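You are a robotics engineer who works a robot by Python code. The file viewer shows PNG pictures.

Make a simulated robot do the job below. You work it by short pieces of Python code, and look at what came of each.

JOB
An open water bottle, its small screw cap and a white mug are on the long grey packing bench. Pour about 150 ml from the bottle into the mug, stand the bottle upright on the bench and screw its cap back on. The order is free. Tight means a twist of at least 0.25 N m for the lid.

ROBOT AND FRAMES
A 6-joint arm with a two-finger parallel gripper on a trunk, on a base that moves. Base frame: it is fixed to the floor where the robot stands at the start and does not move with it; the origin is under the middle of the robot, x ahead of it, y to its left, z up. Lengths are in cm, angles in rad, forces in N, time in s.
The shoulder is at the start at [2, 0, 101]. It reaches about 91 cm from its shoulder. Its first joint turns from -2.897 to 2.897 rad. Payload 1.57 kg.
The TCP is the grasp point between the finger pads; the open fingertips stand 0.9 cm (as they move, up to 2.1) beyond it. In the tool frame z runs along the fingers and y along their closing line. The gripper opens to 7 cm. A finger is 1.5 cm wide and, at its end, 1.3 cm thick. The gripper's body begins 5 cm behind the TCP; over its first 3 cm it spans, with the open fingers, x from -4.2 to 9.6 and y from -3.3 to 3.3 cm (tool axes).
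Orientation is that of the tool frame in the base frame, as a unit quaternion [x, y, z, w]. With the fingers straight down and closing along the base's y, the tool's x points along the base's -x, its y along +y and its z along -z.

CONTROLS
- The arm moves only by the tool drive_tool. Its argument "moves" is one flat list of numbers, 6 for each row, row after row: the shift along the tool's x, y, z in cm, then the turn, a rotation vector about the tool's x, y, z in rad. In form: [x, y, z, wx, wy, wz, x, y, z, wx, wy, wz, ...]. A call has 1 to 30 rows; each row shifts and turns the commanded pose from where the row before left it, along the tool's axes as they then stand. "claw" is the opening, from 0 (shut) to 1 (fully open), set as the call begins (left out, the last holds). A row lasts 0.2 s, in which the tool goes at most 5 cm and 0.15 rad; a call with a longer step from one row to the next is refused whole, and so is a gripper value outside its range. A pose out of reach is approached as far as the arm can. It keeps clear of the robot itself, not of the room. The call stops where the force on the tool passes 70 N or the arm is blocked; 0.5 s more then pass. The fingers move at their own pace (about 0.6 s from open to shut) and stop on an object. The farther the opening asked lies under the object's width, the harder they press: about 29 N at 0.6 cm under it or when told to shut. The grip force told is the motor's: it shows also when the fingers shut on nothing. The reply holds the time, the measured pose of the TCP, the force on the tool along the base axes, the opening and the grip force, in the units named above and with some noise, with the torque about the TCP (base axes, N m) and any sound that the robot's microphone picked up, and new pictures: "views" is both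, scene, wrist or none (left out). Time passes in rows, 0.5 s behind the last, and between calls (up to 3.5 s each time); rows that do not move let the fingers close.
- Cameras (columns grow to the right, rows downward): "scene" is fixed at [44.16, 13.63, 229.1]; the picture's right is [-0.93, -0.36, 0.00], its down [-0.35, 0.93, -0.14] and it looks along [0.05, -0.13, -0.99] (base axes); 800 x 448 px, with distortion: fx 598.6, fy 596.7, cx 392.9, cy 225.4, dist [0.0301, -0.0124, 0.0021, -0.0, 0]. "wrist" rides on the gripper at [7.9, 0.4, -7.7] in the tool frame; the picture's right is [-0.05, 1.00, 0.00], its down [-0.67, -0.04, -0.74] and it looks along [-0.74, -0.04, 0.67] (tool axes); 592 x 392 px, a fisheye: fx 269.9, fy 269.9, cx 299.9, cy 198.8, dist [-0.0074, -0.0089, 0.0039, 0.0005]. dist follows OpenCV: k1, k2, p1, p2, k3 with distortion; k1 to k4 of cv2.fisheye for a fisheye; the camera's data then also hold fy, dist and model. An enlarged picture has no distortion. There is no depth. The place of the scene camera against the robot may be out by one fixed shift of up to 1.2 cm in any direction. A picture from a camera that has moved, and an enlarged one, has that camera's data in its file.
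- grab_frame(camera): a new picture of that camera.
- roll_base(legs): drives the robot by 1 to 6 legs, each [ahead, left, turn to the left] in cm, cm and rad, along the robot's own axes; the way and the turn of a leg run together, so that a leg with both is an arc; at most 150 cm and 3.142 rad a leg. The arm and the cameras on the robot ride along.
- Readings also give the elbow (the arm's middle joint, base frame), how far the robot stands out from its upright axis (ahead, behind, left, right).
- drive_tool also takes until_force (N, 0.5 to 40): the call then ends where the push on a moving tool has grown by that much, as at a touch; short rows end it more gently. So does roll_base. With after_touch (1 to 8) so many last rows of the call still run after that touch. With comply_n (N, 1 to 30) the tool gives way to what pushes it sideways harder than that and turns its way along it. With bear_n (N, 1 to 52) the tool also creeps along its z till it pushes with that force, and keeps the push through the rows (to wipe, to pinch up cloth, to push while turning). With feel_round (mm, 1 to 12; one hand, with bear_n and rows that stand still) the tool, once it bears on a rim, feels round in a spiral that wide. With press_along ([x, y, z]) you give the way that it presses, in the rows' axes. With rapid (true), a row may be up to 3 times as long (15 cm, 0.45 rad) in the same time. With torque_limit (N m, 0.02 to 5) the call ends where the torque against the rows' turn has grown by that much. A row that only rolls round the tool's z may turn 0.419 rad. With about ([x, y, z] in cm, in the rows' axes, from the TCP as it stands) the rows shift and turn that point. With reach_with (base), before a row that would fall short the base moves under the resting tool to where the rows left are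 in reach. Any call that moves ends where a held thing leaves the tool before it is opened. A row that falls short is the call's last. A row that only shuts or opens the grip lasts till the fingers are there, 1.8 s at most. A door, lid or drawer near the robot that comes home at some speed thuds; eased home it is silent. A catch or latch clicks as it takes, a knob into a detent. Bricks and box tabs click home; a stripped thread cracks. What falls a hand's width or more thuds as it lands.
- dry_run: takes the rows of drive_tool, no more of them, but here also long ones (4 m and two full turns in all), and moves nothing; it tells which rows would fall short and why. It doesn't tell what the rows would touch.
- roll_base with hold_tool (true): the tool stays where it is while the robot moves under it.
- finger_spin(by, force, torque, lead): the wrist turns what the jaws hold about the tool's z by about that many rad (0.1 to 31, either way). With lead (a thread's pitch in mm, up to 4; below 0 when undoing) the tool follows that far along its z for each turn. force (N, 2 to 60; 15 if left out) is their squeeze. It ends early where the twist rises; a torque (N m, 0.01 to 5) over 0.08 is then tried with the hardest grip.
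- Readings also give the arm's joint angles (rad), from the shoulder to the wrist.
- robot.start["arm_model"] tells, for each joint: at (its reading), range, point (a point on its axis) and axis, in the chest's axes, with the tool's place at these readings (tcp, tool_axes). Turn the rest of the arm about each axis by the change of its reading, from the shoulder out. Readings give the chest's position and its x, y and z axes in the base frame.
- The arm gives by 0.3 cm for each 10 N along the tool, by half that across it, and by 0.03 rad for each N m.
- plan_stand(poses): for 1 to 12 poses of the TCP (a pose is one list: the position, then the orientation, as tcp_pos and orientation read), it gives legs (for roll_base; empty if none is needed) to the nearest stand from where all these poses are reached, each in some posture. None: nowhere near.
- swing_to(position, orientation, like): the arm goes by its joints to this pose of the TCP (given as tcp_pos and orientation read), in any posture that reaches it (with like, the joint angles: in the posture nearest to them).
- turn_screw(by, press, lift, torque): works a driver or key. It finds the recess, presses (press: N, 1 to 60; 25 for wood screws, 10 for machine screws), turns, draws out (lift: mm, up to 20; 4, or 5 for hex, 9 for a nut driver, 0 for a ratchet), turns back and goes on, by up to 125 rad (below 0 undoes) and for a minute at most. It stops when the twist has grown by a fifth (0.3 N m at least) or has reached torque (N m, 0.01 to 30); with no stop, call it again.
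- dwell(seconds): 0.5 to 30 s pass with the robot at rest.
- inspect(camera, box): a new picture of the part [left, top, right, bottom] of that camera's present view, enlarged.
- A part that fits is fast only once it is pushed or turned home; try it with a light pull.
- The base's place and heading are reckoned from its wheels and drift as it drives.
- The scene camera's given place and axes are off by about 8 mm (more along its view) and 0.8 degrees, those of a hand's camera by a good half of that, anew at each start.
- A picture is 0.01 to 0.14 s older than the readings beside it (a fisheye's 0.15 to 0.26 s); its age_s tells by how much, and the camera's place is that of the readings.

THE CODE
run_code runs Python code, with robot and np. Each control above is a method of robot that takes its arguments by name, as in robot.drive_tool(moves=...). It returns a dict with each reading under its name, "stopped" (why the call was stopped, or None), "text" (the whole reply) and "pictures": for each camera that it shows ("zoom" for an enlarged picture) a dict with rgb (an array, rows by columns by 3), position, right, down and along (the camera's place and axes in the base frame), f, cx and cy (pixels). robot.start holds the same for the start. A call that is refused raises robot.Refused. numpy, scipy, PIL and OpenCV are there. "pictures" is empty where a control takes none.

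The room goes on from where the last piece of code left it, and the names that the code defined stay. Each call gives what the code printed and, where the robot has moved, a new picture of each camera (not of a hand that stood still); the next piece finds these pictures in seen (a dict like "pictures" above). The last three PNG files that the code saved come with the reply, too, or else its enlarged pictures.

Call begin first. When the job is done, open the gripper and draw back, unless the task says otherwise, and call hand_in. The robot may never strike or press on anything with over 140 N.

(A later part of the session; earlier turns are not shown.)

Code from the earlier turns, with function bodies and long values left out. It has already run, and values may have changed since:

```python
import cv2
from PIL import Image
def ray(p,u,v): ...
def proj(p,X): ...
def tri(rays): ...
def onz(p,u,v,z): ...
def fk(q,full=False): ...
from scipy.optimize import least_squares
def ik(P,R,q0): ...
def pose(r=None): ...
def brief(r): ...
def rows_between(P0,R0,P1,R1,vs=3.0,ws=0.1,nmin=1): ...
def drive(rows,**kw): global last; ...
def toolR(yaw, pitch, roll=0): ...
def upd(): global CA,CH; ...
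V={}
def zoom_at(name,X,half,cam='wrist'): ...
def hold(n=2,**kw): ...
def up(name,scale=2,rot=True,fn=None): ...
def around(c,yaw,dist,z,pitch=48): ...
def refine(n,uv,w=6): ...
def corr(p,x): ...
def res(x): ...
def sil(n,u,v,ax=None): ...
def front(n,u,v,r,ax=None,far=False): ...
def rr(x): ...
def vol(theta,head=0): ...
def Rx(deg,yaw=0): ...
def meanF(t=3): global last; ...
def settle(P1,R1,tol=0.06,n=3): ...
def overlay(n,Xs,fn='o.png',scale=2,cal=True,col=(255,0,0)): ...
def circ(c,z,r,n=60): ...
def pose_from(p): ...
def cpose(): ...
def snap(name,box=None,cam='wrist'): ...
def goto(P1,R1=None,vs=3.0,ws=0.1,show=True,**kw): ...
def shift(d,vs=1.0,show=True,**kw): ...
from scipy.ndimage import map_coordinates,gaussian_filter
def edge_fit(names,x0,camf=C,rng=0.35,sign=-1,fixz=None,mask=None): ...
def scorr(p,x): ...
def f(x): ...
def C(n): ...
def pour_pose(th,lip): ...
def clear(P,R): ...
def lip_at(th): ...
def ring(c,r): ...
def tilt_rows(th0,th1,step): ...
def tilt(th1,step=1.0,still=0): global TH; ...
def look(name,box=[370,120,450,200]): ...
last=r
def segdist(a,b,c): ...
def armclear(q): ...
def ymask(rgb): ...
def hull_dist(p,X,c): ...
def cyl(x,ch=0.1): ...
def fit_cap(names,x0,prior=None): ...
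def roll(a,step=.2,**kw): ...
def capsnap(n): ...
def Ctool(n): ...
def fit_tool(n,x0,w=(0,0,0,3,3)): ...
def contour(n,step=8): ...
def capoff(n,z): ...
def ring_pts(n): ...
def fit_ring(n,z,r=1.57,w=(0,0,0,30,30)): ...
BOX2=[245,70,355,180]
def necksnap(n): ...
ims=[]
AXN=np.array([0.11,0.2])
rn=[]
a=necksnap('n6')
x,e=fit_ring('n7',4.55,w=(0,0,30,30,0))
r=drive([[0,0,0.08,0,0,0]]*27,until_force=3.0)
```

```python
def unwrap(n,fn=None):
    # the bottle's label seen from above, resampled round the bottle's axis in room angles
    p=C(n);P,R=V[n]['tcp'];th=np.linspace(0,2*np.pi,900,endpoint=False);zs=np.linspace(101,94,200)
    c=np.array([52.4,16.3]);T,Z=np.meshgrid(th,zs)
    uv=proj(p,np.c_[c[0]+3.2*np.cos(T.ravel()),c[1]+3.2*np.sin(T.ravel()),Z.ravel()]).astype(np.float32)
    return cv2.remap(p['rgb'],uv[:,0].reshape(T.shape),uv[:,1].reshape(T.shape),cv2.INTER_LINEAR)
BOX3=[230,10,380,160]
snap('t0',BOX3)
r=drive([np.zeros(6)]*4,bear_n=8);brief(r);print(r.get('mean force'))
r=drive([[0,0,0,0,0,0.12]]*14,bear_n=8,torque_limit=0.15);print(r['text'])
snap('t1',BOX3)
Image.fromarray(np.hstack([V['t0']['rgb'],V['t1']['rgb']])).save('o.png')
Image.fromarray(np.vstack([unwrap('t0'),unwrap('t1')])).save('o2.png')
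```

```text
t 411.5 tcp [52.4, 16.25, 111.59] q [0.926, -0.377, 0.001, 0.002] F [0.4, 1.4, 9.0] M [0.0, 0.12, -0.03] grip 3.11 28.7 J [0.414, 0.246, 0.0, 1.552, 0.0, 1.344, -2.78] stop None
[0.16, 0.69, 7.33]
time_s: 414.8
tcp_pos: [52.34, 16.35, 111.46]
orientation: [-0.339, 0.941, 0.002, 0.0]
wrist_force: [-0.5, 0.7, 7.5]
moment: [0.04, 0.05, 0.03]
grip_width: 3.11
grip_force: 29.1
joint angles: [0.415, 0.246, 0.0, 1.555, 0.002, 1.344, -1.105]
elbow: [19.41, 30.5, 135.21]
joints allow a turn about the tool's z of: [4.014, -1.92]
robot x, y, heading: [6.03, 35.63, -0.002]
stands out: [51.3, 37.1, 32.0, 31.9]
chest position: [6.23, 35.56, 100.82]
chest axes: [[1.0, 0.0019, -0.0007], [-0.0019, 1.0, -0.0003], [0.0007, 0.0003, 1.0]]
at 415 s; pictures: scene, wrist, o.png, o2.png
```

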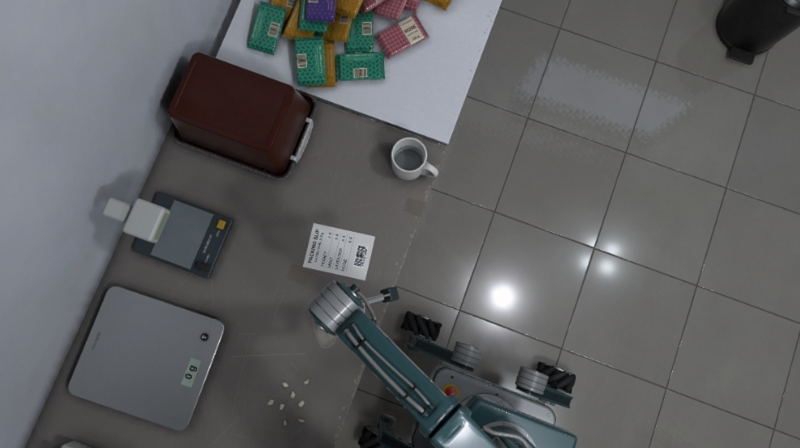

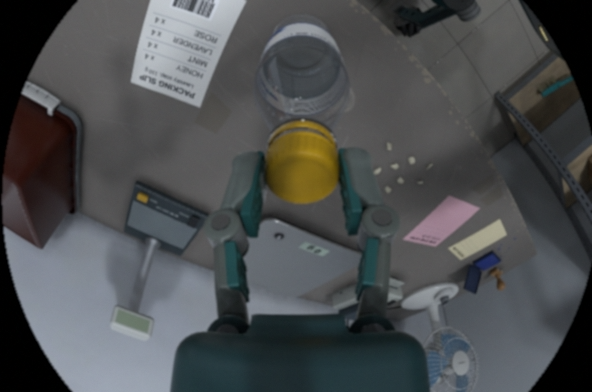

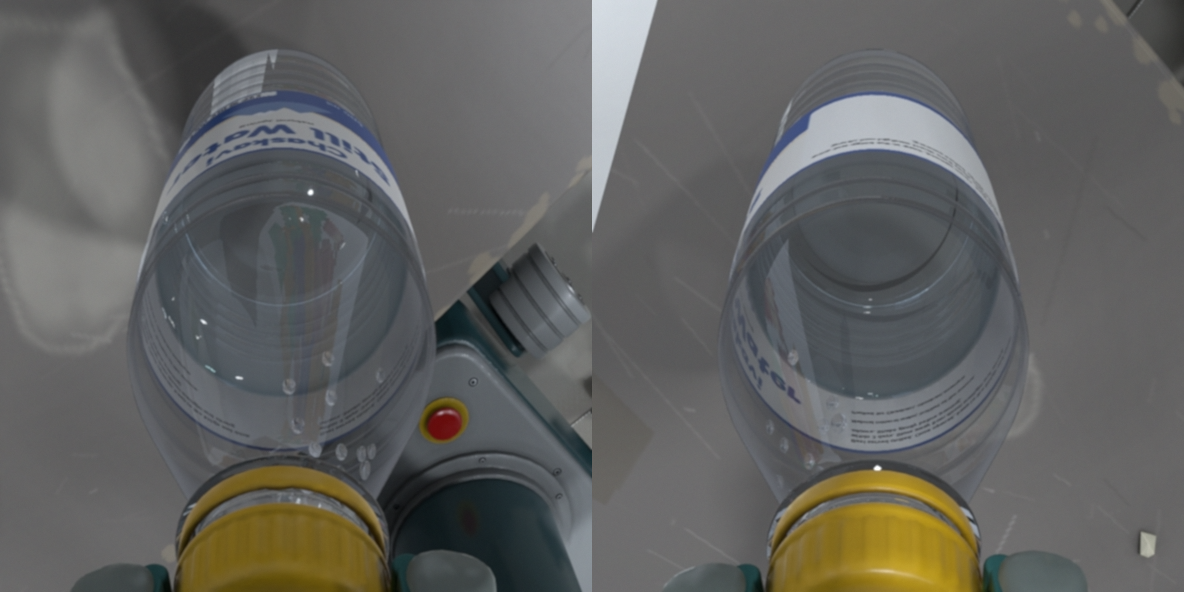

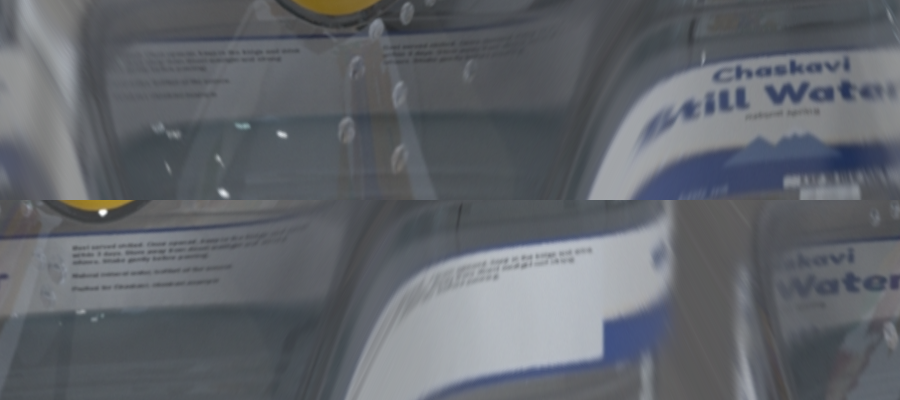

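```python
r=drive([[0,0,0,0,0,0.12]]*16,bear_n=14,torque_limit=0.15);brief(r)
snap('t2',BOX3)
if not r['stopped']:
    r=drive([[0,0,0,0,0,0.1]]*18,bear_n=14,torque_limit=0.15);print(r['text'])
snap('t3',BOX3)
Image.fromarray(np.hstack([V['t2']['rgb'],V['t3']['rgb']])).save('o.png')
Image.fromarray(np.vstack([unwrap(n) for n in('t0','t1','t2','t3')])).save('o2.png')
```

```text
t 418.4 tcp [52.42, 16.34, 111.38] q [0.576, 0.817, 0.003, 0.002] F [-0.2, 2.0, 13.3] M [0.08, 0.08, 0.06] grip 3.11 29.6 J [0.415, 0.243, 0.0, 1.562, 0.005, 1.332, 0.815] stop None
time_s: 424.0
tcp_pos: [52.38, 16.24, 111.27]
orientation: [0.998, 0.057, 0.001, 0.002]
wrist_force: [1.1, -0.3, 15.2]
moment: [0.03, 0.11, 0.12]
grip_width: 3.11
grip_force: 28.5
joint angles: [0.415, 0.243, 0.0, 1.564, -0.003, 1.328, 2.615]
elbow: [19.36, 30.35, 135.14]
joints allow a turn about the tool's z of: [0.349, -5.585]
robot x, y, heading: [6.04, 35.63, -0.002]
stands out: [56.7, 37.1, 32.0, 31.9]
chest position: [6.24, 35.59, 100.82]
chest axes: [[1.0, 0.0019, -0.0004], [-0.0019, 1.0, -0.0004], [0.0004, 0.0004, 1.0]]
at 424 s; pictures: scene, wrist, o.png, o2.png
```

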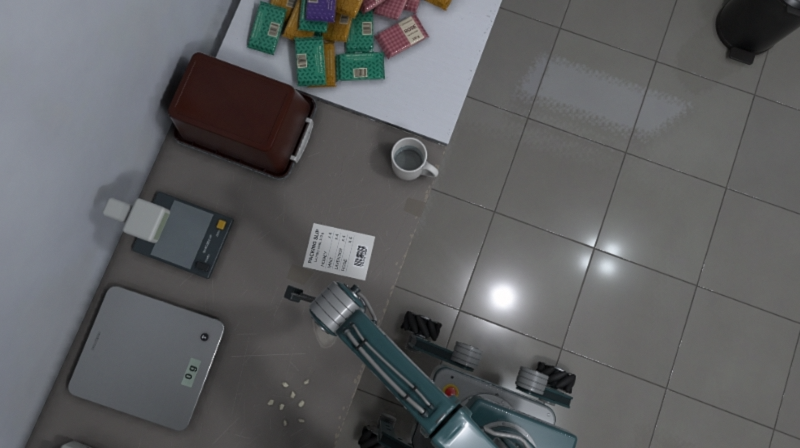

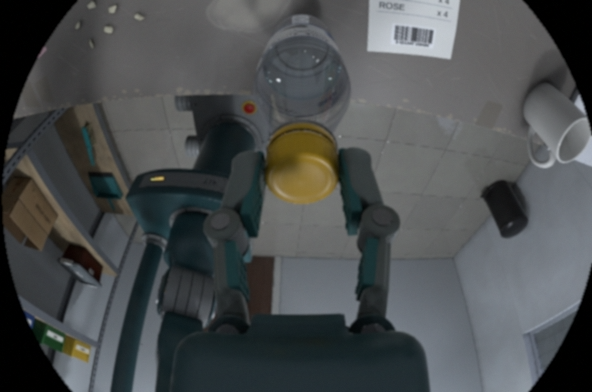

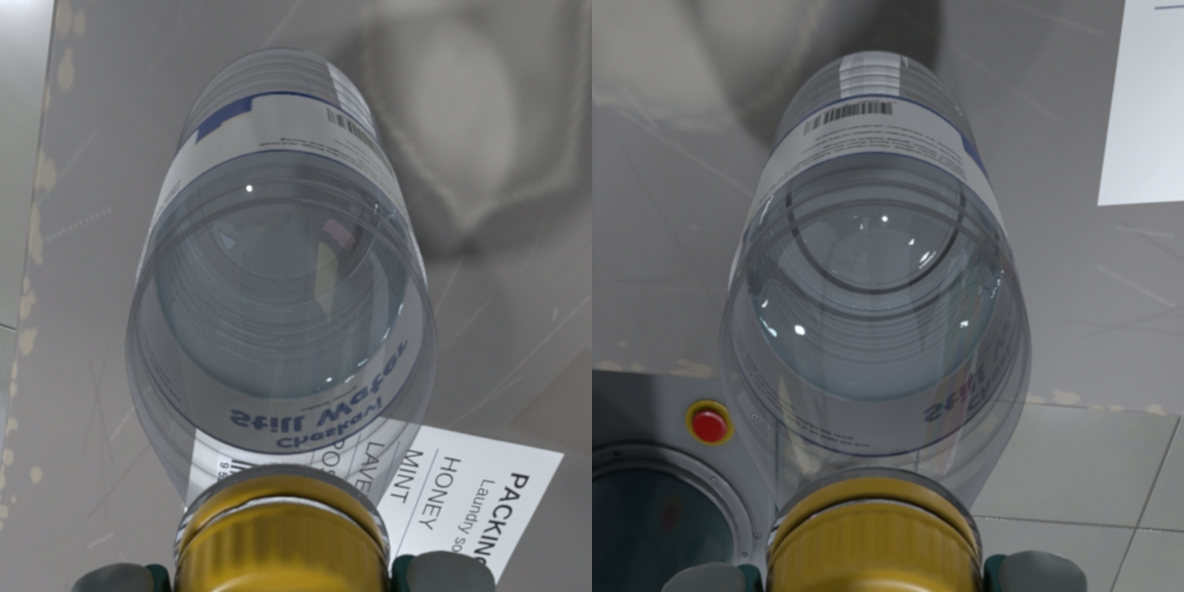

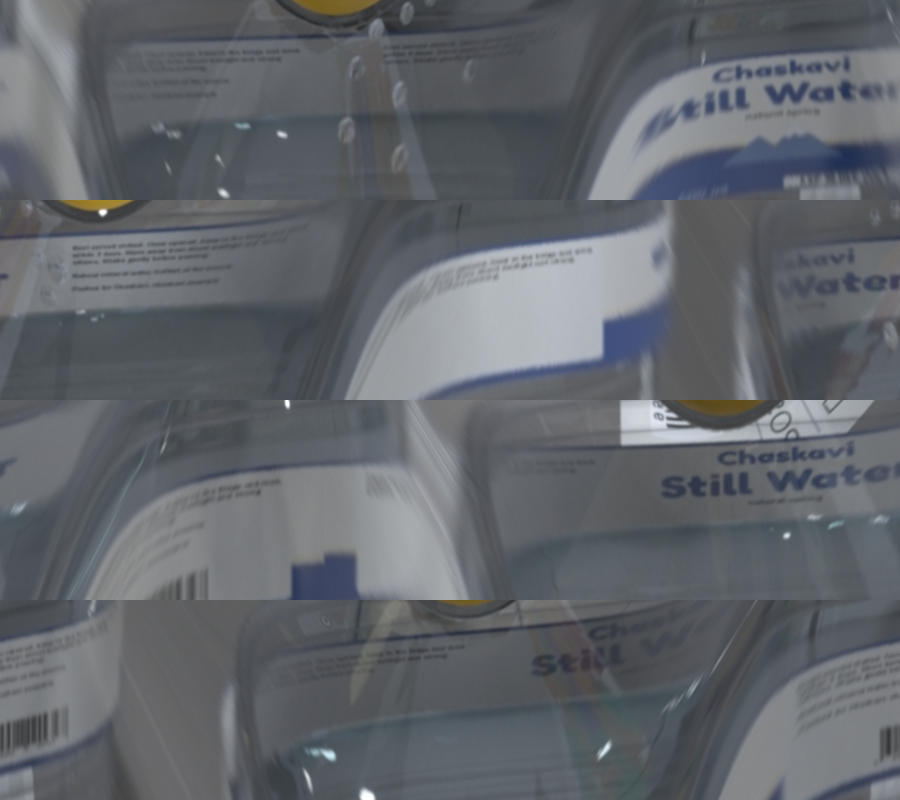

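```python
print([robot.dwell(seconds=.5)['moment'][2] for i in range(6)])
r=drive([np.zeros(6)]*8,bear_n=1);brief(r);print(r.get('mean force'))
Pc,Rc=cpose()
r=hold(4,claw=4.4/7);brief(r)
print(meanF(1))
roll(-3.4,step=.25);brief(last)
hold(1);BOX=[250,105,360,215];x=capoff('u0',2.25);up('u0',2,False)
```

```text
[0.1, 0.09, 0.07, 0.05, 0.04, 0.02]
t 428.8 tcp [52.42, 16.23, 111.27] q [0.998, 0.057, 0.0, 0.002] F [-0.3, 0.0, 2.7] M [-0.02, -0.01, 0.02] grip 3.11 28.8 J [0.414, 0.244, 0.0, 1.562, -0.002, 1.333, 2.618] stop None
[-0.07, -0.69, 2.72]
t 430.0 tcp [52.43, 16.26, 111.23] q [0.998, 0.056, 0.0, 0.002] F [0.3, -0.5, 0.5] M [0.02, 0.02, -0.01] grip 4.42 0.2 J [0.414, 0.244, 0.0, 1.562, -0.003, 1.333, 2.62] stop None
[0.03 0.01 0.16]
t 434.3 tcp [52.42, 16.27, 111.26] q [-0.183, 0.983, -0.001, -0.001] F [0.5, 0.2, -0.1] M [-0.01, 0.0, 0.0] grip 4.42 0.0 J [0.414, 0.246, 0.0, 1.56, -0.002, 1.337, -0.78] stop None
u0 [ 0.695  0.173 -1.946  1.236  1.548] off [0.495 0.073] [52.42, 16.26, 111.25] [ 52.347  16.319 111.253]
at 435 s; pictures: scene, wrist, u0.png
```

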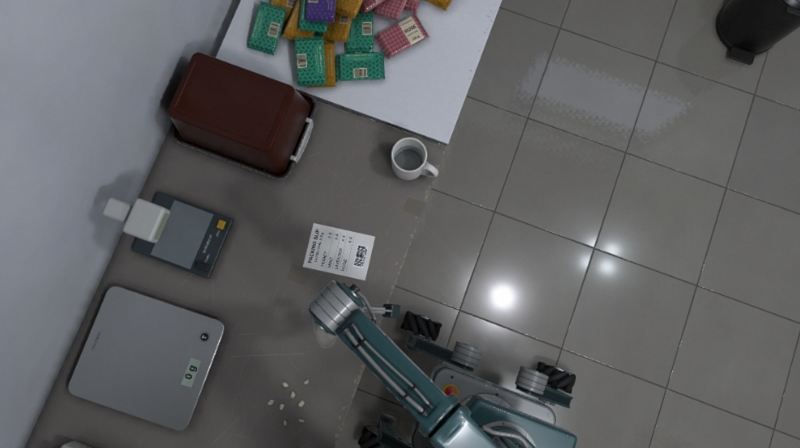

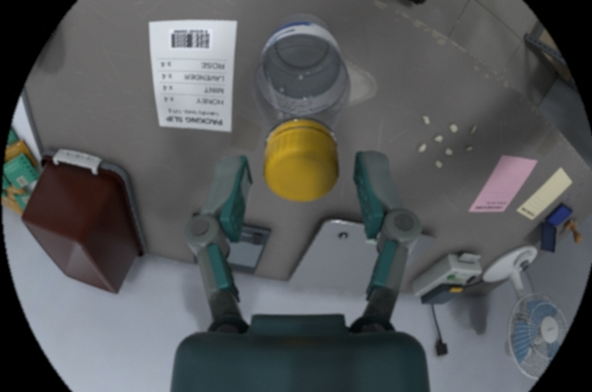

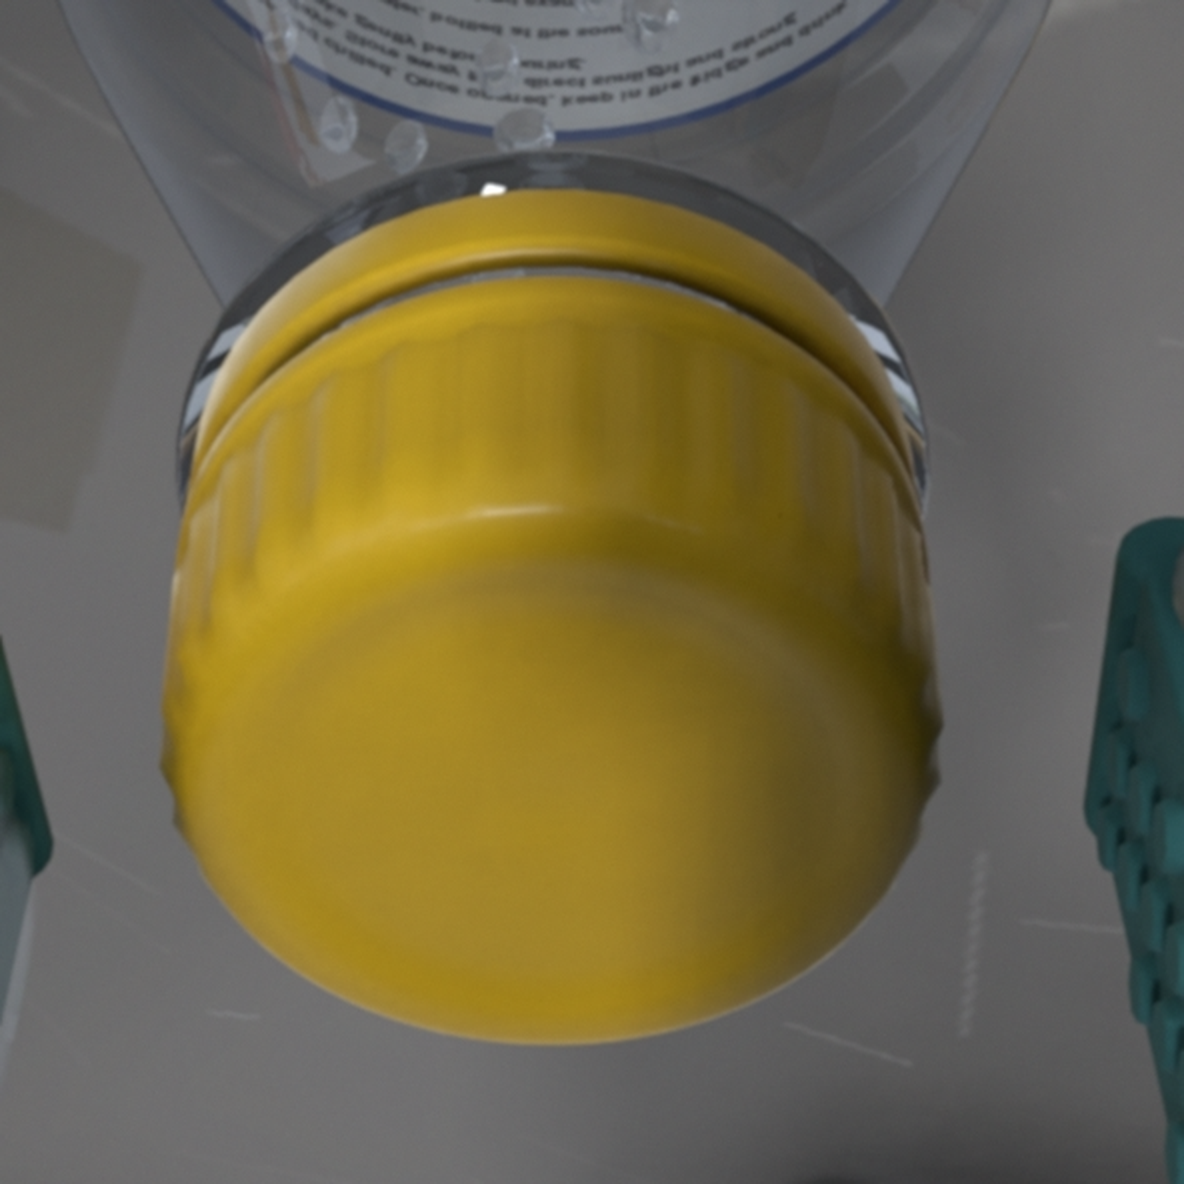

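```python
drive([[0,0,0.03,0,0,0]])
hold(3,claw=3.5/7);r=hold(4,claw=0);brief(r)
snap('u1',BOX);snap('t4',BOX3)
r=drive([np.zeros(6)]*6,bear_n=18);brief(r);print(r.get('mean force'))
r=drive([np.zeros(6)]*6,bear_n=30);brief(r);print(r.get('mean force'))
snap('u2',BOX)
r=drive([[0,0,0,0,0,0.08]]*8,bear_n=30,torque_limit=0.33);print(r['text'])
snap('u3',BOX);snap('t5',BOX3)
Image.fromarray(np.hstack([V[n]['rgb'] for n in('u1','u2','u3')])).save('o.png')
Image.fromarray(np.vstack([unwrap(n) for n in('t4','t5')])).save('o2.png')
```

```text
t 437.0 tcp [52.44, 16.23, 111.31] q [-0.181, 0.983, 0.001, 0.001] F [-0.1, -0.2, 0.7] M [0.06, -0.01, 0.01] grip 3.17 29.2 J [0.415, 0.246, 0.0, 1.56, 0.003, 1.337, -0.78] stop None
t 438.4 tcp [52.4, 16.28, 111.29] q [-0.182, 0.983, -0.001, 0.003] F [2.2, 0.3, 17.1] M [0.05, 0.06, 0.01] grip 3.17 29.2 J [0.415, 0.244, 0.0, 1.564, 0.003, 1.33, -0.78] stop None
[1.12, -0.25, 15.58]
t 439.8 tcp [52.4, 16.28, 111.27] q [-0.181, 0.983, -0.002, 0.004] F [0.8, -0.6, 28.9] M [0.06, 0.11, 0.02] grip 3.17 28.6 J [0.415, 0.244, 0.0, 1.566, 0.002, 1.325, -0.78] stop None
[0.71, -0.27, 28.31]
time_s: 443.1
tcp_pos: [52.4, 16.3, 111.26]
orientation: [0.132, 0.991, -0.003, 0.005]
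wrist_force: [-0.3, -0.8, 29.7]
moment: [0.0, 0.03, 0.33]
grip_width: 3.17
grip_force: 28.8
joint angles: [0.414, 0.241, 0.0, 1.569, -0.003, 1.318, -0.147]
elbow: [19.31, 30.79, 135.09]
joints allow a turn about the tool's z of: [3.142, -2.793]
robot x, y, heading: [6.03, 35.63, -0.002]
stands out: [51.2, 37.1, 32.0, 31.9]
chest position: [6.2, 35.56, 100.97]
chest axes: [[1.0, 0.0019, 0.0002], [-0.0019, 1.0, -0.0008], [-0.0002, 0.0008, 1.0]]
at 443 s; pictures: scene, wrist, o.png, o2.png
```

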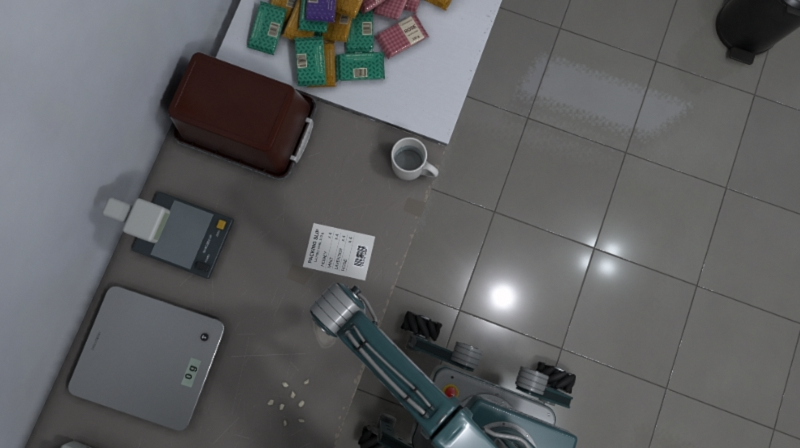

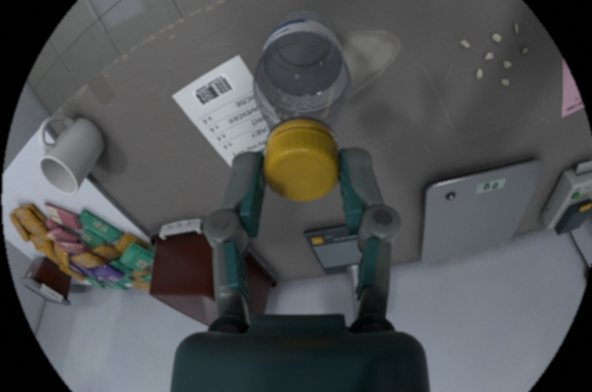

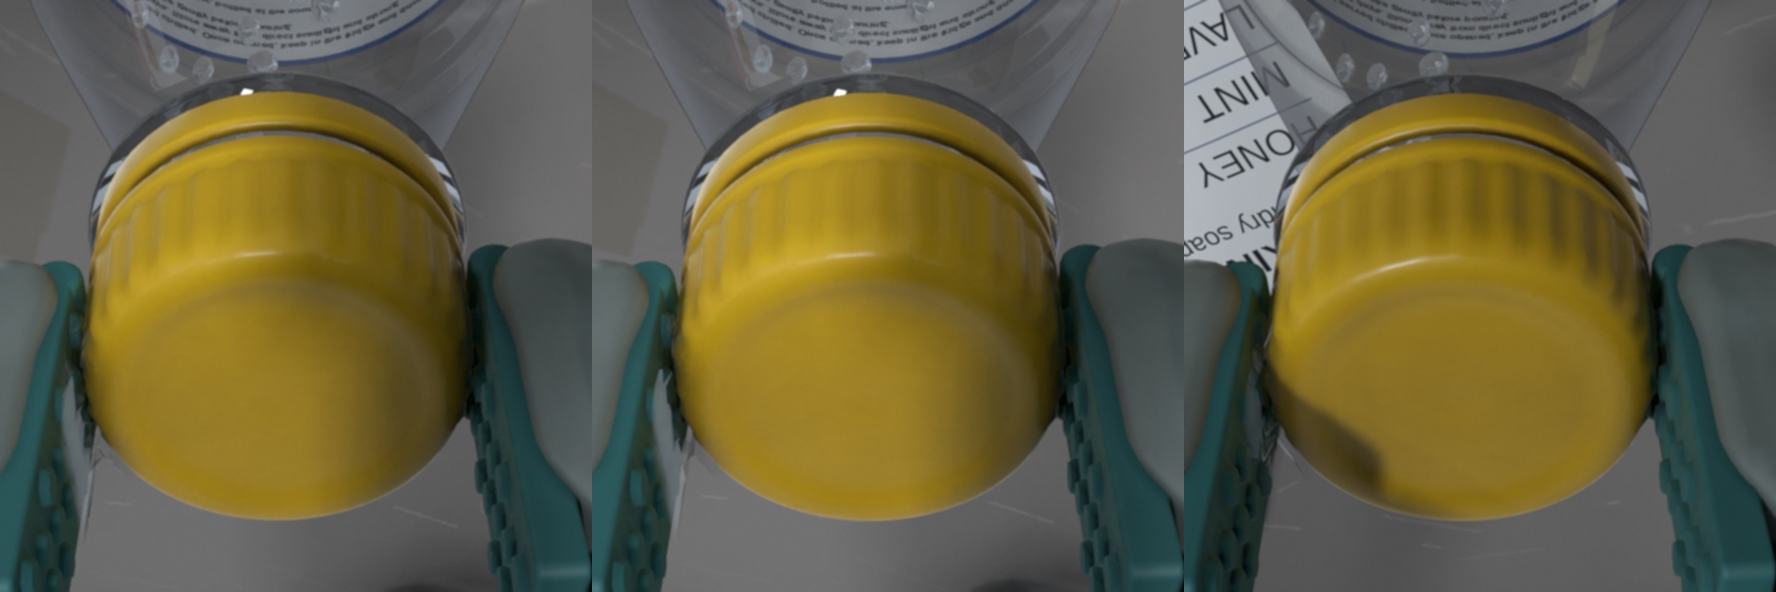

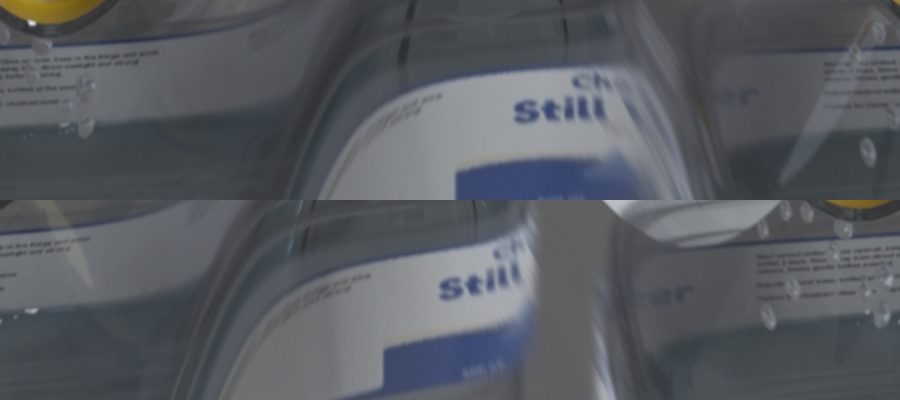

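```python
r=drive([np.zeros(6)]*6,bear_n=40);brief(r);print(r.get('mean force'))
for i in range(3):
    r=drive([[0,0,0,0,0,0.05]]*3,bear_n=40,torque_limit=0.45,views='none');brief(r)
    if r['stopped'] or r['moment'][2]>0.48:break
print(r['text'])
snap('u4',BOX);snap('t6',BOX3)
r=drive([np.zeros(6)]*6,bear_n=20);brief(r)
r=drive([np.zeros(6)]*12,bear_n=2);brief(r);print(r.get('mean force'))
Image.fromarray(np.hstack([V[n]['rgb'] for n in('u3','u4')])).save('o.png')
Image.fromarray(np.vstack([unwrap(n) for n in('t0','t5','t6')])).save('o2.png')
```

```text
t 444.6 tcp [52.26, 16.22, 111.05] q [0.136, 0.991, -0.004, 0.008] F [0.5, -0.2, 37.6] M [0.06, 0.02, 0.06] grip 3.17 28.8 J [0.414, 0.241, 0.0, 1.578, -0.002, 1.306, -0.14] stop None
[0.05, -0.25, 36.96]
t 445.7 tcp [52.38, 16.35, 110.19] q [0.208, 0.978, -0.002, 0.007] F [0.4, -0.8, 35.3] M [0.0, 0.05, 0.24] grip 3.12 29.3 J [0.415, 0.244, 0.0, 1.593, -0.002, 1.29, 0.005] stop None
t 446.7 tcp [52.28, 16.32, 109.53] q [0.279, 0.96, -0.003, 0.007] F [-0.8, -0.8, 31.2] M [0.01, 0.04, 0.27] grip 3.03 28.8 J [0.414, 0.248, 0.0, 1.607, -0.003, 1.272, 0.155] stop None
t 447.6 tcp [52.45, 16.31, 109.2] q [0.347, 0.938, -0.002, 0.008] F [-0.9, -0.4, 35.2] M [0.02, 0.06, 0.32] grip 3.1 29.1 J [0.414, 0.25, 0.0, 1.614, -0.003, 1.262, 0.298] stop None
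time_s: 447.6
tcp_pos: [52.45, 16.31, 109.2]
orientation: [0.347, 0.938, -0.002, 0.008]
wrist_force: [-0.9, -0.4, 35.2]
moment: [0.02, 0.06, 0.32]
grip_width: 3.1
grip_force: 29.1
joint angles: [0.414, 0.25, 0.0, 1.614, -0.003, 1.262, 0.298]
elbow: [19.81, 30.1, 135.14]
joints allow a turn about the tool's z of: [2.618, -3.316]
robot x, y, heading: [6.03, 35.63, -0.002]
stands out: [51.1, 37.1, 32.0, 31.9]
chest position: [6.07, 35.7, 100.88]
chest axes: [[1.0, 0.0019, 0.0005], [-0.0019, 1.0, -0.0009], [-0.0005, 0.0009, 1.0]]
t 449.0 tcp [52.48, 16.3, 109.23] q [0.35, 0.937, -0.001, 0.005] F [-1.0, 0.5, 19.5] M [-0.05, -0.12, 0.12] grip 3.03 29.0 J [0.415, 0.25, 0.0, 1.613, -0.002, 1.267, 0.305] stop None
t 451.6 tcp [52.44, 16.28, 109.29] q [0.353, 0.935, -0.001, 0.003] F [-0.1, 0.5, 1.3] M [-0.06, -0.19, 0.01] grip 3.03 28.8 J [0.414, 0.25, 0.0, 1.611, -0.002, 1.274, 0.311] stop None
[0.35, -0.25, 3.69]
at 452 s; pictures: scene, wrist, o.png, o2.png
```

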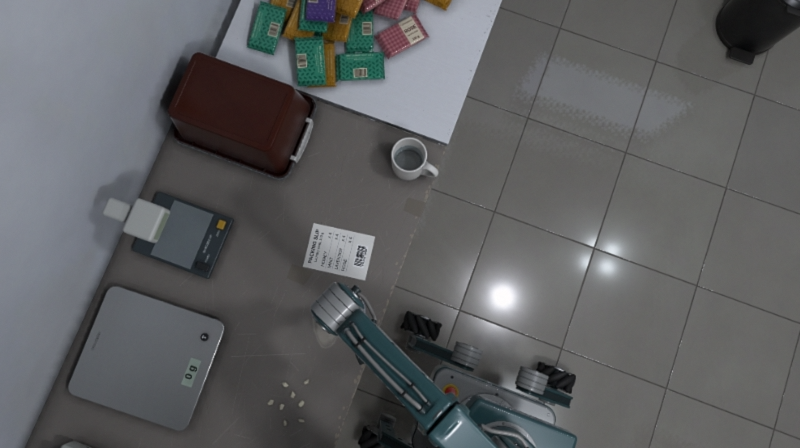

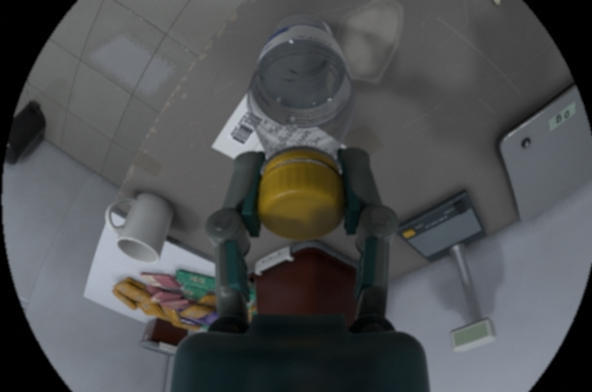

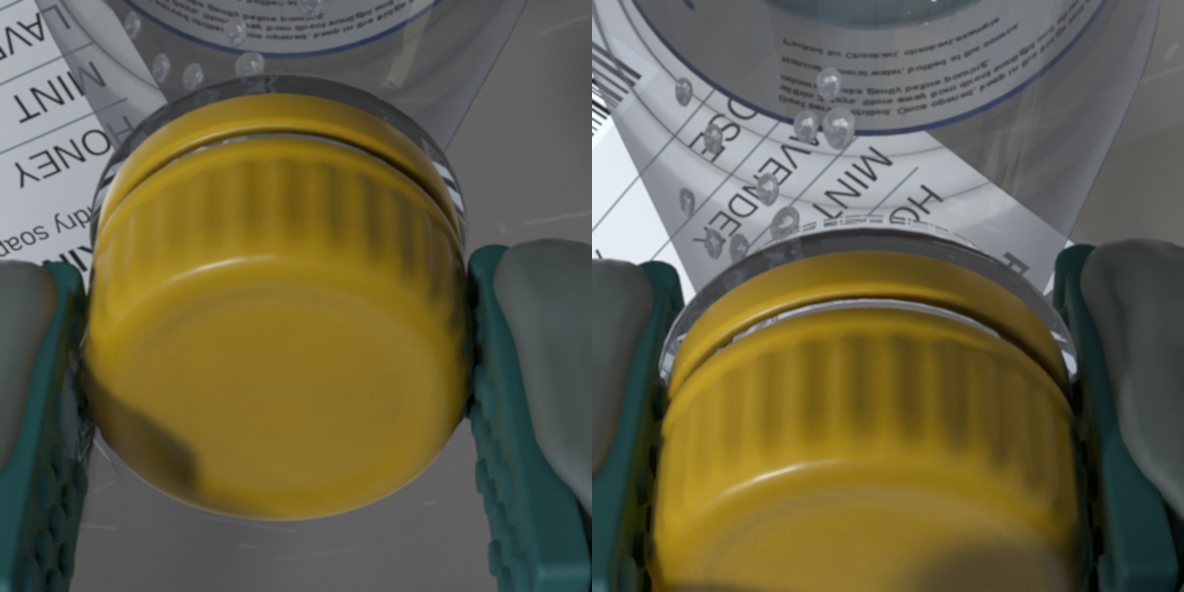

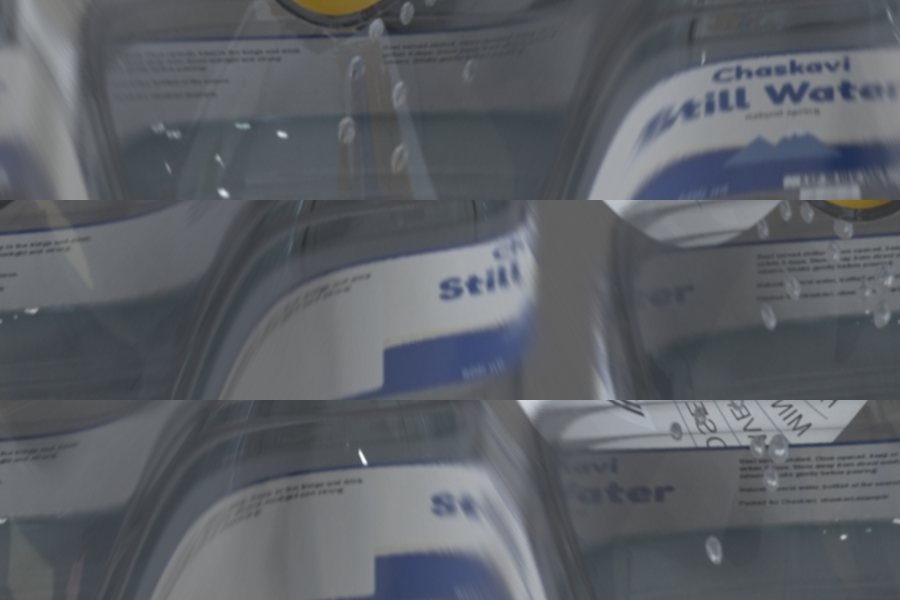

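```python
r=hold(4,claw=4.8/7);brief(r);print(meanF(1))
shift([0,0,5],vs=.4,until_force=3)
hold(1)
snap('v0',[190,130,290,260]);snap('v1',[240,60,370,190])
Image.fromarray(np.hstack([cv2.resize(V['v0']['rgb'],(592,592)),V['v1']['rgb']])).save('o.png')
print(V['v0']['rgb'].shape)
```

```text
t 452.8 tcp [52.35, 16.25, 109.27] q [0.353, 0.936, 0.002, -0.001] F [-1.0, -0.8, -0.4] M [-0.01, 0.03, -0.01] grip 4.86 0.1 J [0.415, 0.255, 0.0, 1.609, 0.003, 1.278, 0.307] stop None
[ 0.17 -0.14 -0.05]
t 456.9 tcp [52.37, 16.16, 114.1] q [0.353, 0.936, 0.002, -0.001] F [0.3, 0.4, -0.1] M [0.01, 0.01, 0.01] grip 4.86 0.0 J [0.415, 0.237, 0.0, 1.494, 0.003, 1.408, 0.307] stop None
(592, 592, 3)
at 457 s; pictures: scene, wrist, o.png
```

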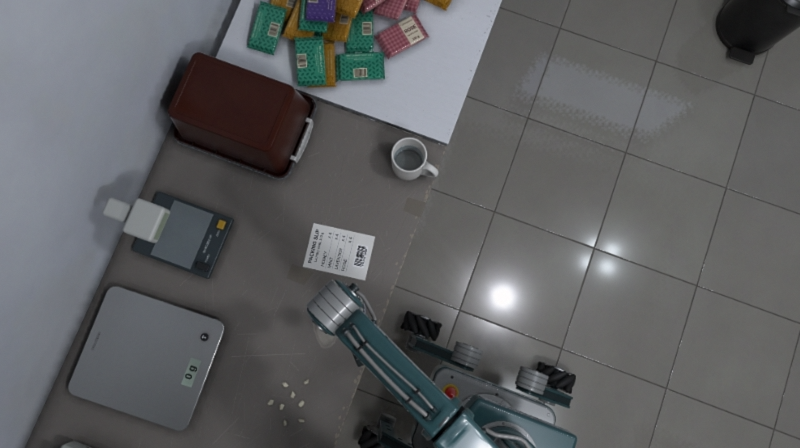

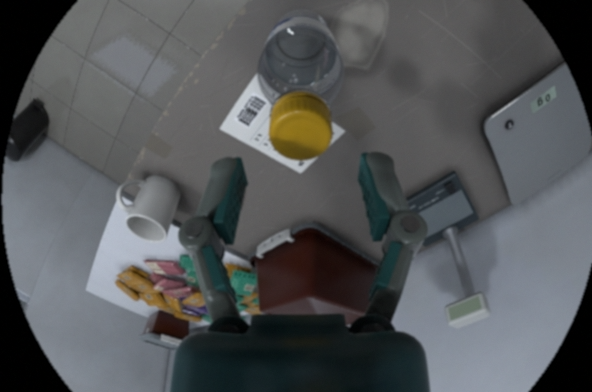

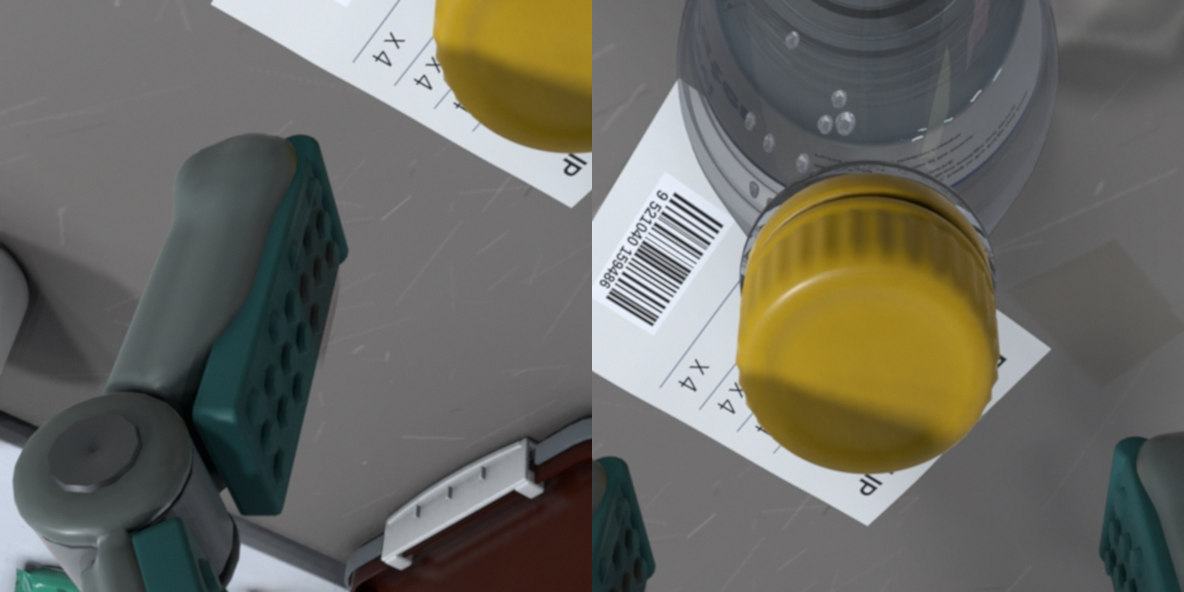

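```python
def capoff2(n):
    P,R=cpose();z=P[2]-108.4
    p=snap(n+'f');u,v=proj(C(n+'f'),P+R@np.array([0.1,.15,z-.9]))[0]
    snap(n,[u-55,v-55,u+55,v+55])
    x=fit_tool(n,np.array([0,0,-z,1.85,1.552]),(0,0,30,30,30));x2=fit_tool(n,np.array([0,0,-z,1.85,1.552]),(0,0,0,30,30))
    print(n,x,x2,'off',x[:2]-[0.15,0.16],x2[:2]-[0.15,0.16],P);return (x[:2]+x2[:2])/2-[0.15,0.16]
roll(-1.2);hold(3,claw=1.9/7)
shift([0,0,-1.1],vs=.3)
o=capoff2('w0')
drive([[o[0],o[1],0,0,0,0]]);hold(1)
o=capoff2('w1')
r=drive([[0,0,0.06,0,0,0]]*20,until_force=3);brief(r)
snap('w2',[240,95,370,225]);up('w2',2,False)
```

```text
t 461.2 tcp [52.43, 16.39, 112.94] q [-0.237, 0.971, 0.0, -0.001] F [-1.4, -0.2, -0.2] M [0.0, 0.03, 0.01] grip 1.93 0.0 J [0.414, 0.237, 0.0, 1.524, 0.0, 1.382, -0.89] stop None
w0 [ 0.275  0.17  -4.499  1.85   1.523] [ 0.091  0.161 -4.772  1.85   1.552] off [0.125 0.01 ] [-0.059  0.001] [ 52.367  16.426 112.899]
w1 [ 0.291  0.211 -4.509  1.85   1.521] [ 0.103  0.202 -4.786  1.85   1.552] off [0.141 0.051] [-0.047  0.042] [ 52.386  16.397 112.909]
t 464.8 tcp [52.29, 16.16, 112.51] q [-0.237, 0.971, 0.001, -0.002] F [-0.6, -0.2, 0.6] M [-0.01, 0.03, 0.01] grip 1.93 0.0 J [0.415, 0.241, 0.0, 1.532, 0.0, 1.37, -0.892] stop stopped in row 12: the force on the tool changed by as much as was asked; the commanded pose now lies on the row's line, as far along as the tool got
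at 465 s; pictures: scene, wrist, w2.png
```

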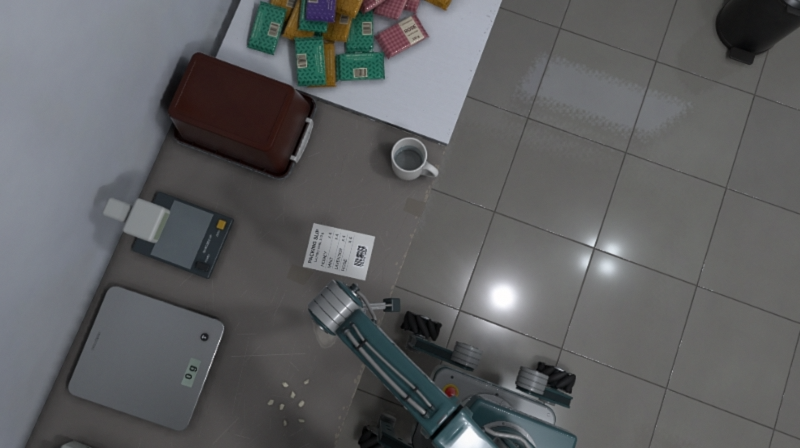

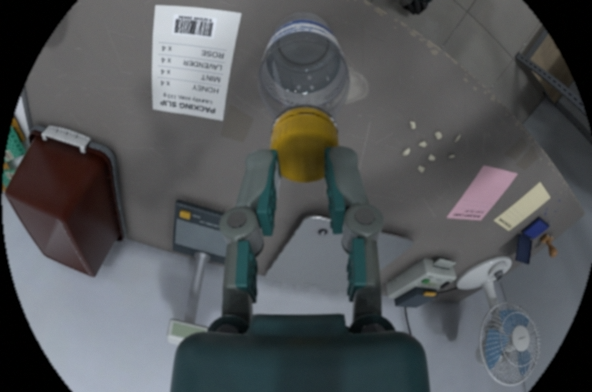

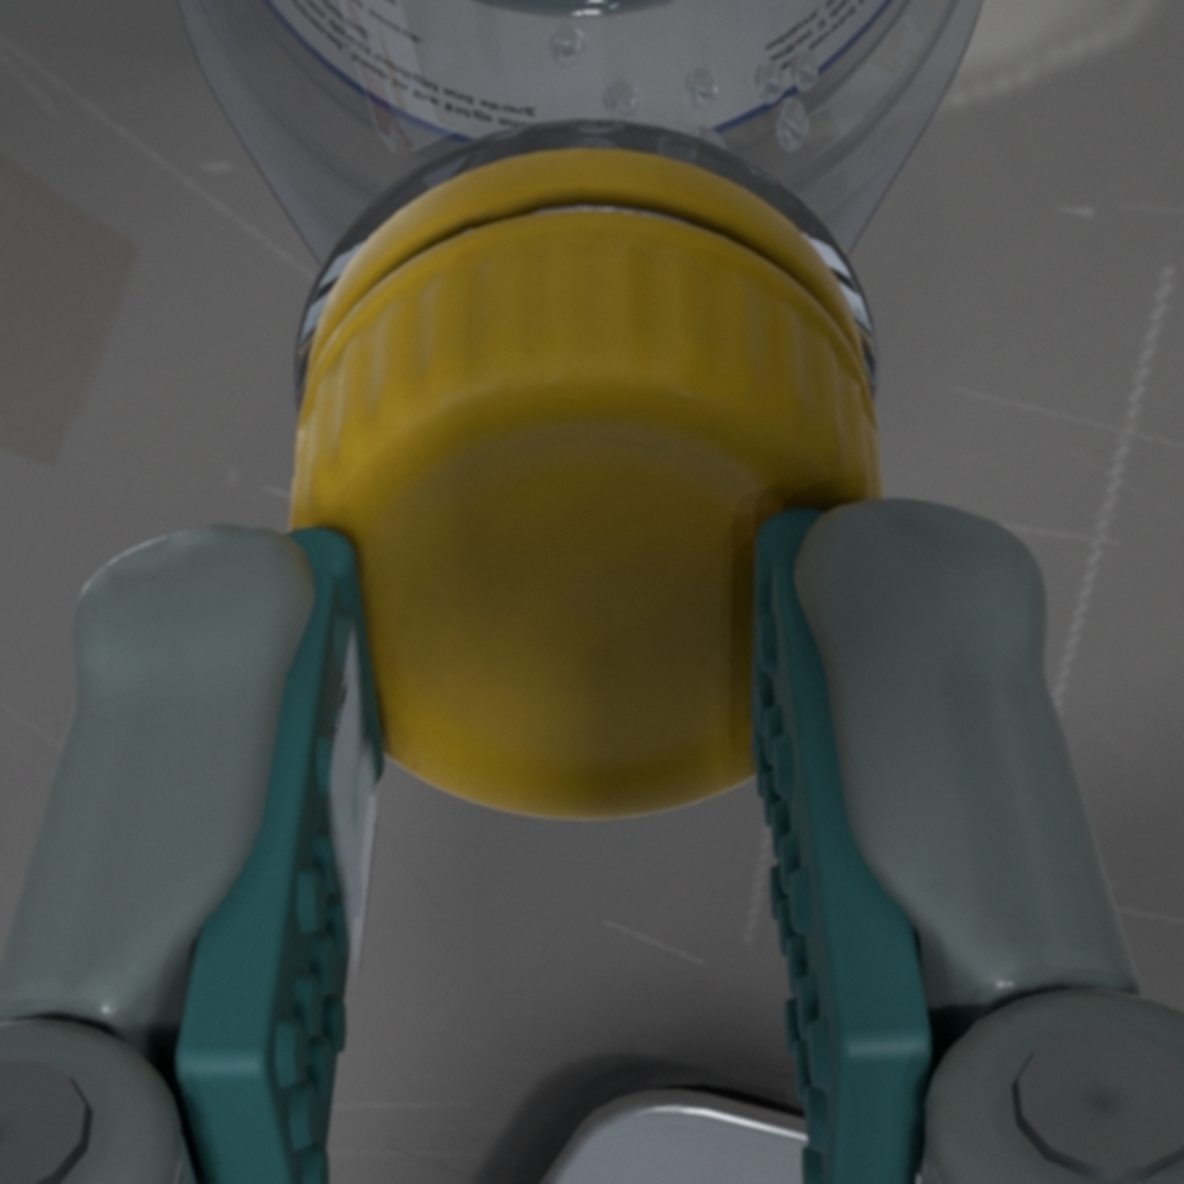

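```python
drive([[0,0,-0.25,0,0,0],[0,0.13,0,0,0,0]])
r=drive([[0,0,0.05,0,0,0]]*12,until_force=3);brief(r)
BW=[240,95,370,225];snap('w3',BW)
for F in(10,22,34):
    r=drive([np.zeros(6)]*6,bear_n=F,views='none');brief(r)
    if r['tcp_pos'][2]<112.1 or r['stopped']:break
snap('w4',BW);snap('t7',BOX3)
r=drive([np.zeros(6)]*10,bear_n=5);brief(r)
Image.fromarray(np.hstack([V[n]['rgb'] for n in('w3','w4')])).save('o.png')
```

```text
t 467.8 tcp [52.28, 16.34, 112.5] q [-0.237, 0.971, 0.0, -0.001] F [0.5, -0.9, 0.9] M [-0.02, 0.02, 0.01] grip 1.93 0.5 J [0.414, 0.236, 0.0, 1.539, 0.0, 1.367, -0.89] stop stopped in row 8: the force on the tool changed by as much as was asked; the commanded pose now lies on the row's line, as far along as the tool got
t 469.4 tcp [52.28, 16.32, 112.47] q [-0.237, 0.972, -0.001, 0.001] F [-1.0, 0.8, 9.6] M [0.02, 0.0, 0.0] grip 1.97 1.1 J [0.414, 0.236, 0.0, 1.541, 0.0, 1.361, -0.89] stop None
t 471.2 tcp [52.18, 16.57, 112.51] q [-0.237, 0.972, -0.001, 0.003] F [-0.7, 2.6, 19.9] M [0.06, 0.04, 0.01] grip 1.84 2.0 J [0.414, 0.232, 0.0, 1.55, 0.003, 1.354, -0.892] stop None
t 473.4 tcp [52.05, 16.54, 112.28] q [-0.239, 0.971, -0.002, 0.006] F [-0.7, 3.7, 33.0] M [0.08, 0.06, -0.02] grip 2.15 9.3 J [0.414, 0.232, 0.0, 1.555, 0.002, 1.346, -0.892] stop None
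t 475.4 tcp [52.22, 16.41, 112.47] q [-0.237, 0.971, -0.002, 0.001] F [0.4, -0.5, 2.4] M [0.0, 0.02, -0.02] grip 1.81 0.1 J [0.414, 0.236, 0.0, 1.541, -0.002, 1.365, -0.89] stop stopped in row 8: the held thing left the tool; the commanded pose is now the measured one
at 475 s; pictures: scene, wrist, o.png
```

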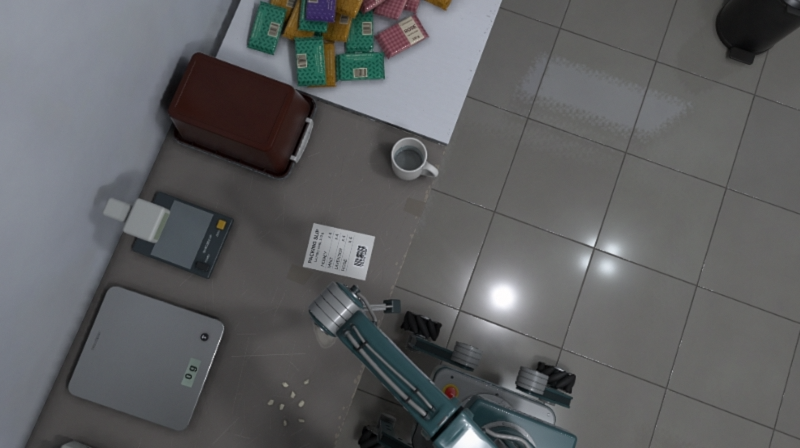

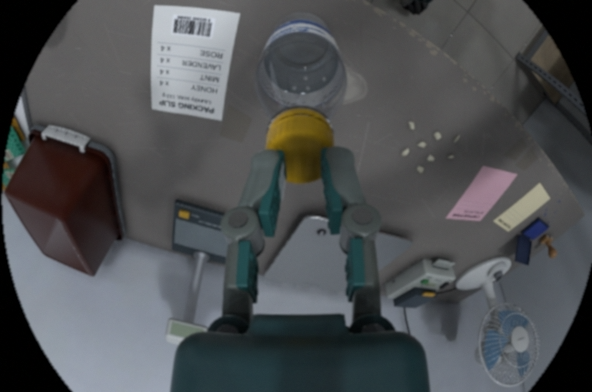

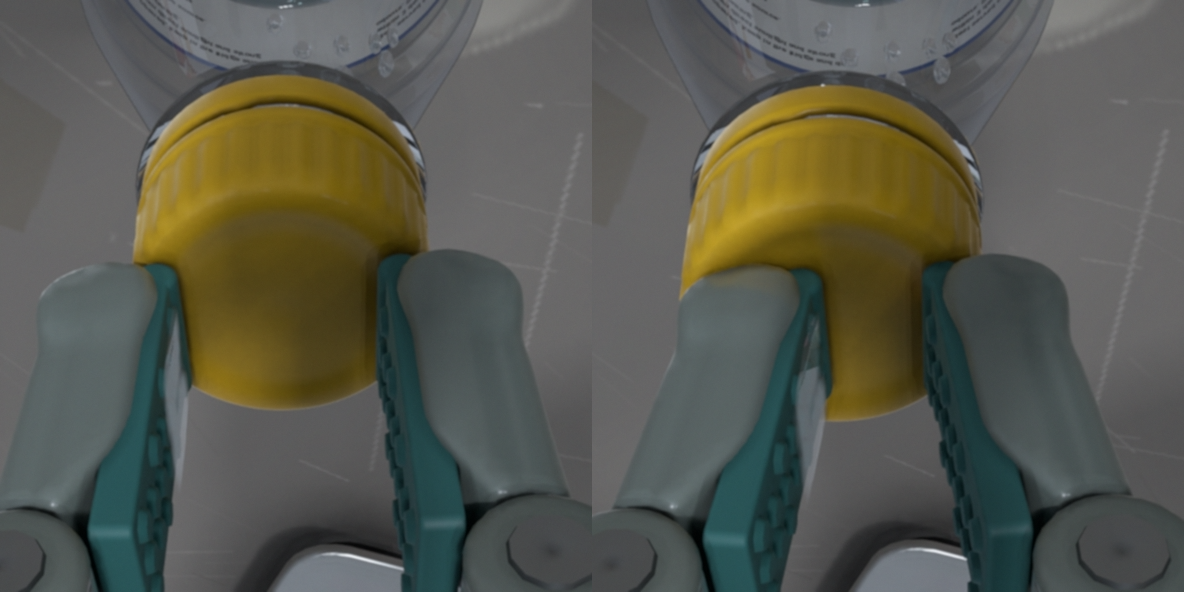

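```python
shift([0,0,1.8],vs=.15)
hold(3,claw=4.6/7)
o=capoff2('x0')
PB=[190,130,290,260]
ims=[snap('y0',PB)['rgb']]
for i in range(2):
    for k in range(3): last=robot.dwell(seconds=30)
    ims.append(snap('y%d'%(i+1),PB)['rgb'])
Image.fromarray(np.hstack(ims)).save('o.png');up('x0',1,False)
```

```text
t 478.2 tcp [52.19, 16.49, 114.2] q [-0.237, 0.971, -0.002, 0.0] F [-0.5, 0.6, 0.0] M [0.0, -0.01, -0.02] grip 1.81 0.0 J [0.412, 0.232, 0.0, 1.496, -0.002, 1.412, -0.89] stop None
x0 [ 0.21   0.143 -5.687  1.85   1.537] [ 0.094  0.136 -5.87   1.85   1.552] off [ 0.06  -0.017] [-0.056 -0.024] [ 52.238  16.5   114.087]
at 659 s; pictures: scene, wrist, o.png, x0.png
```

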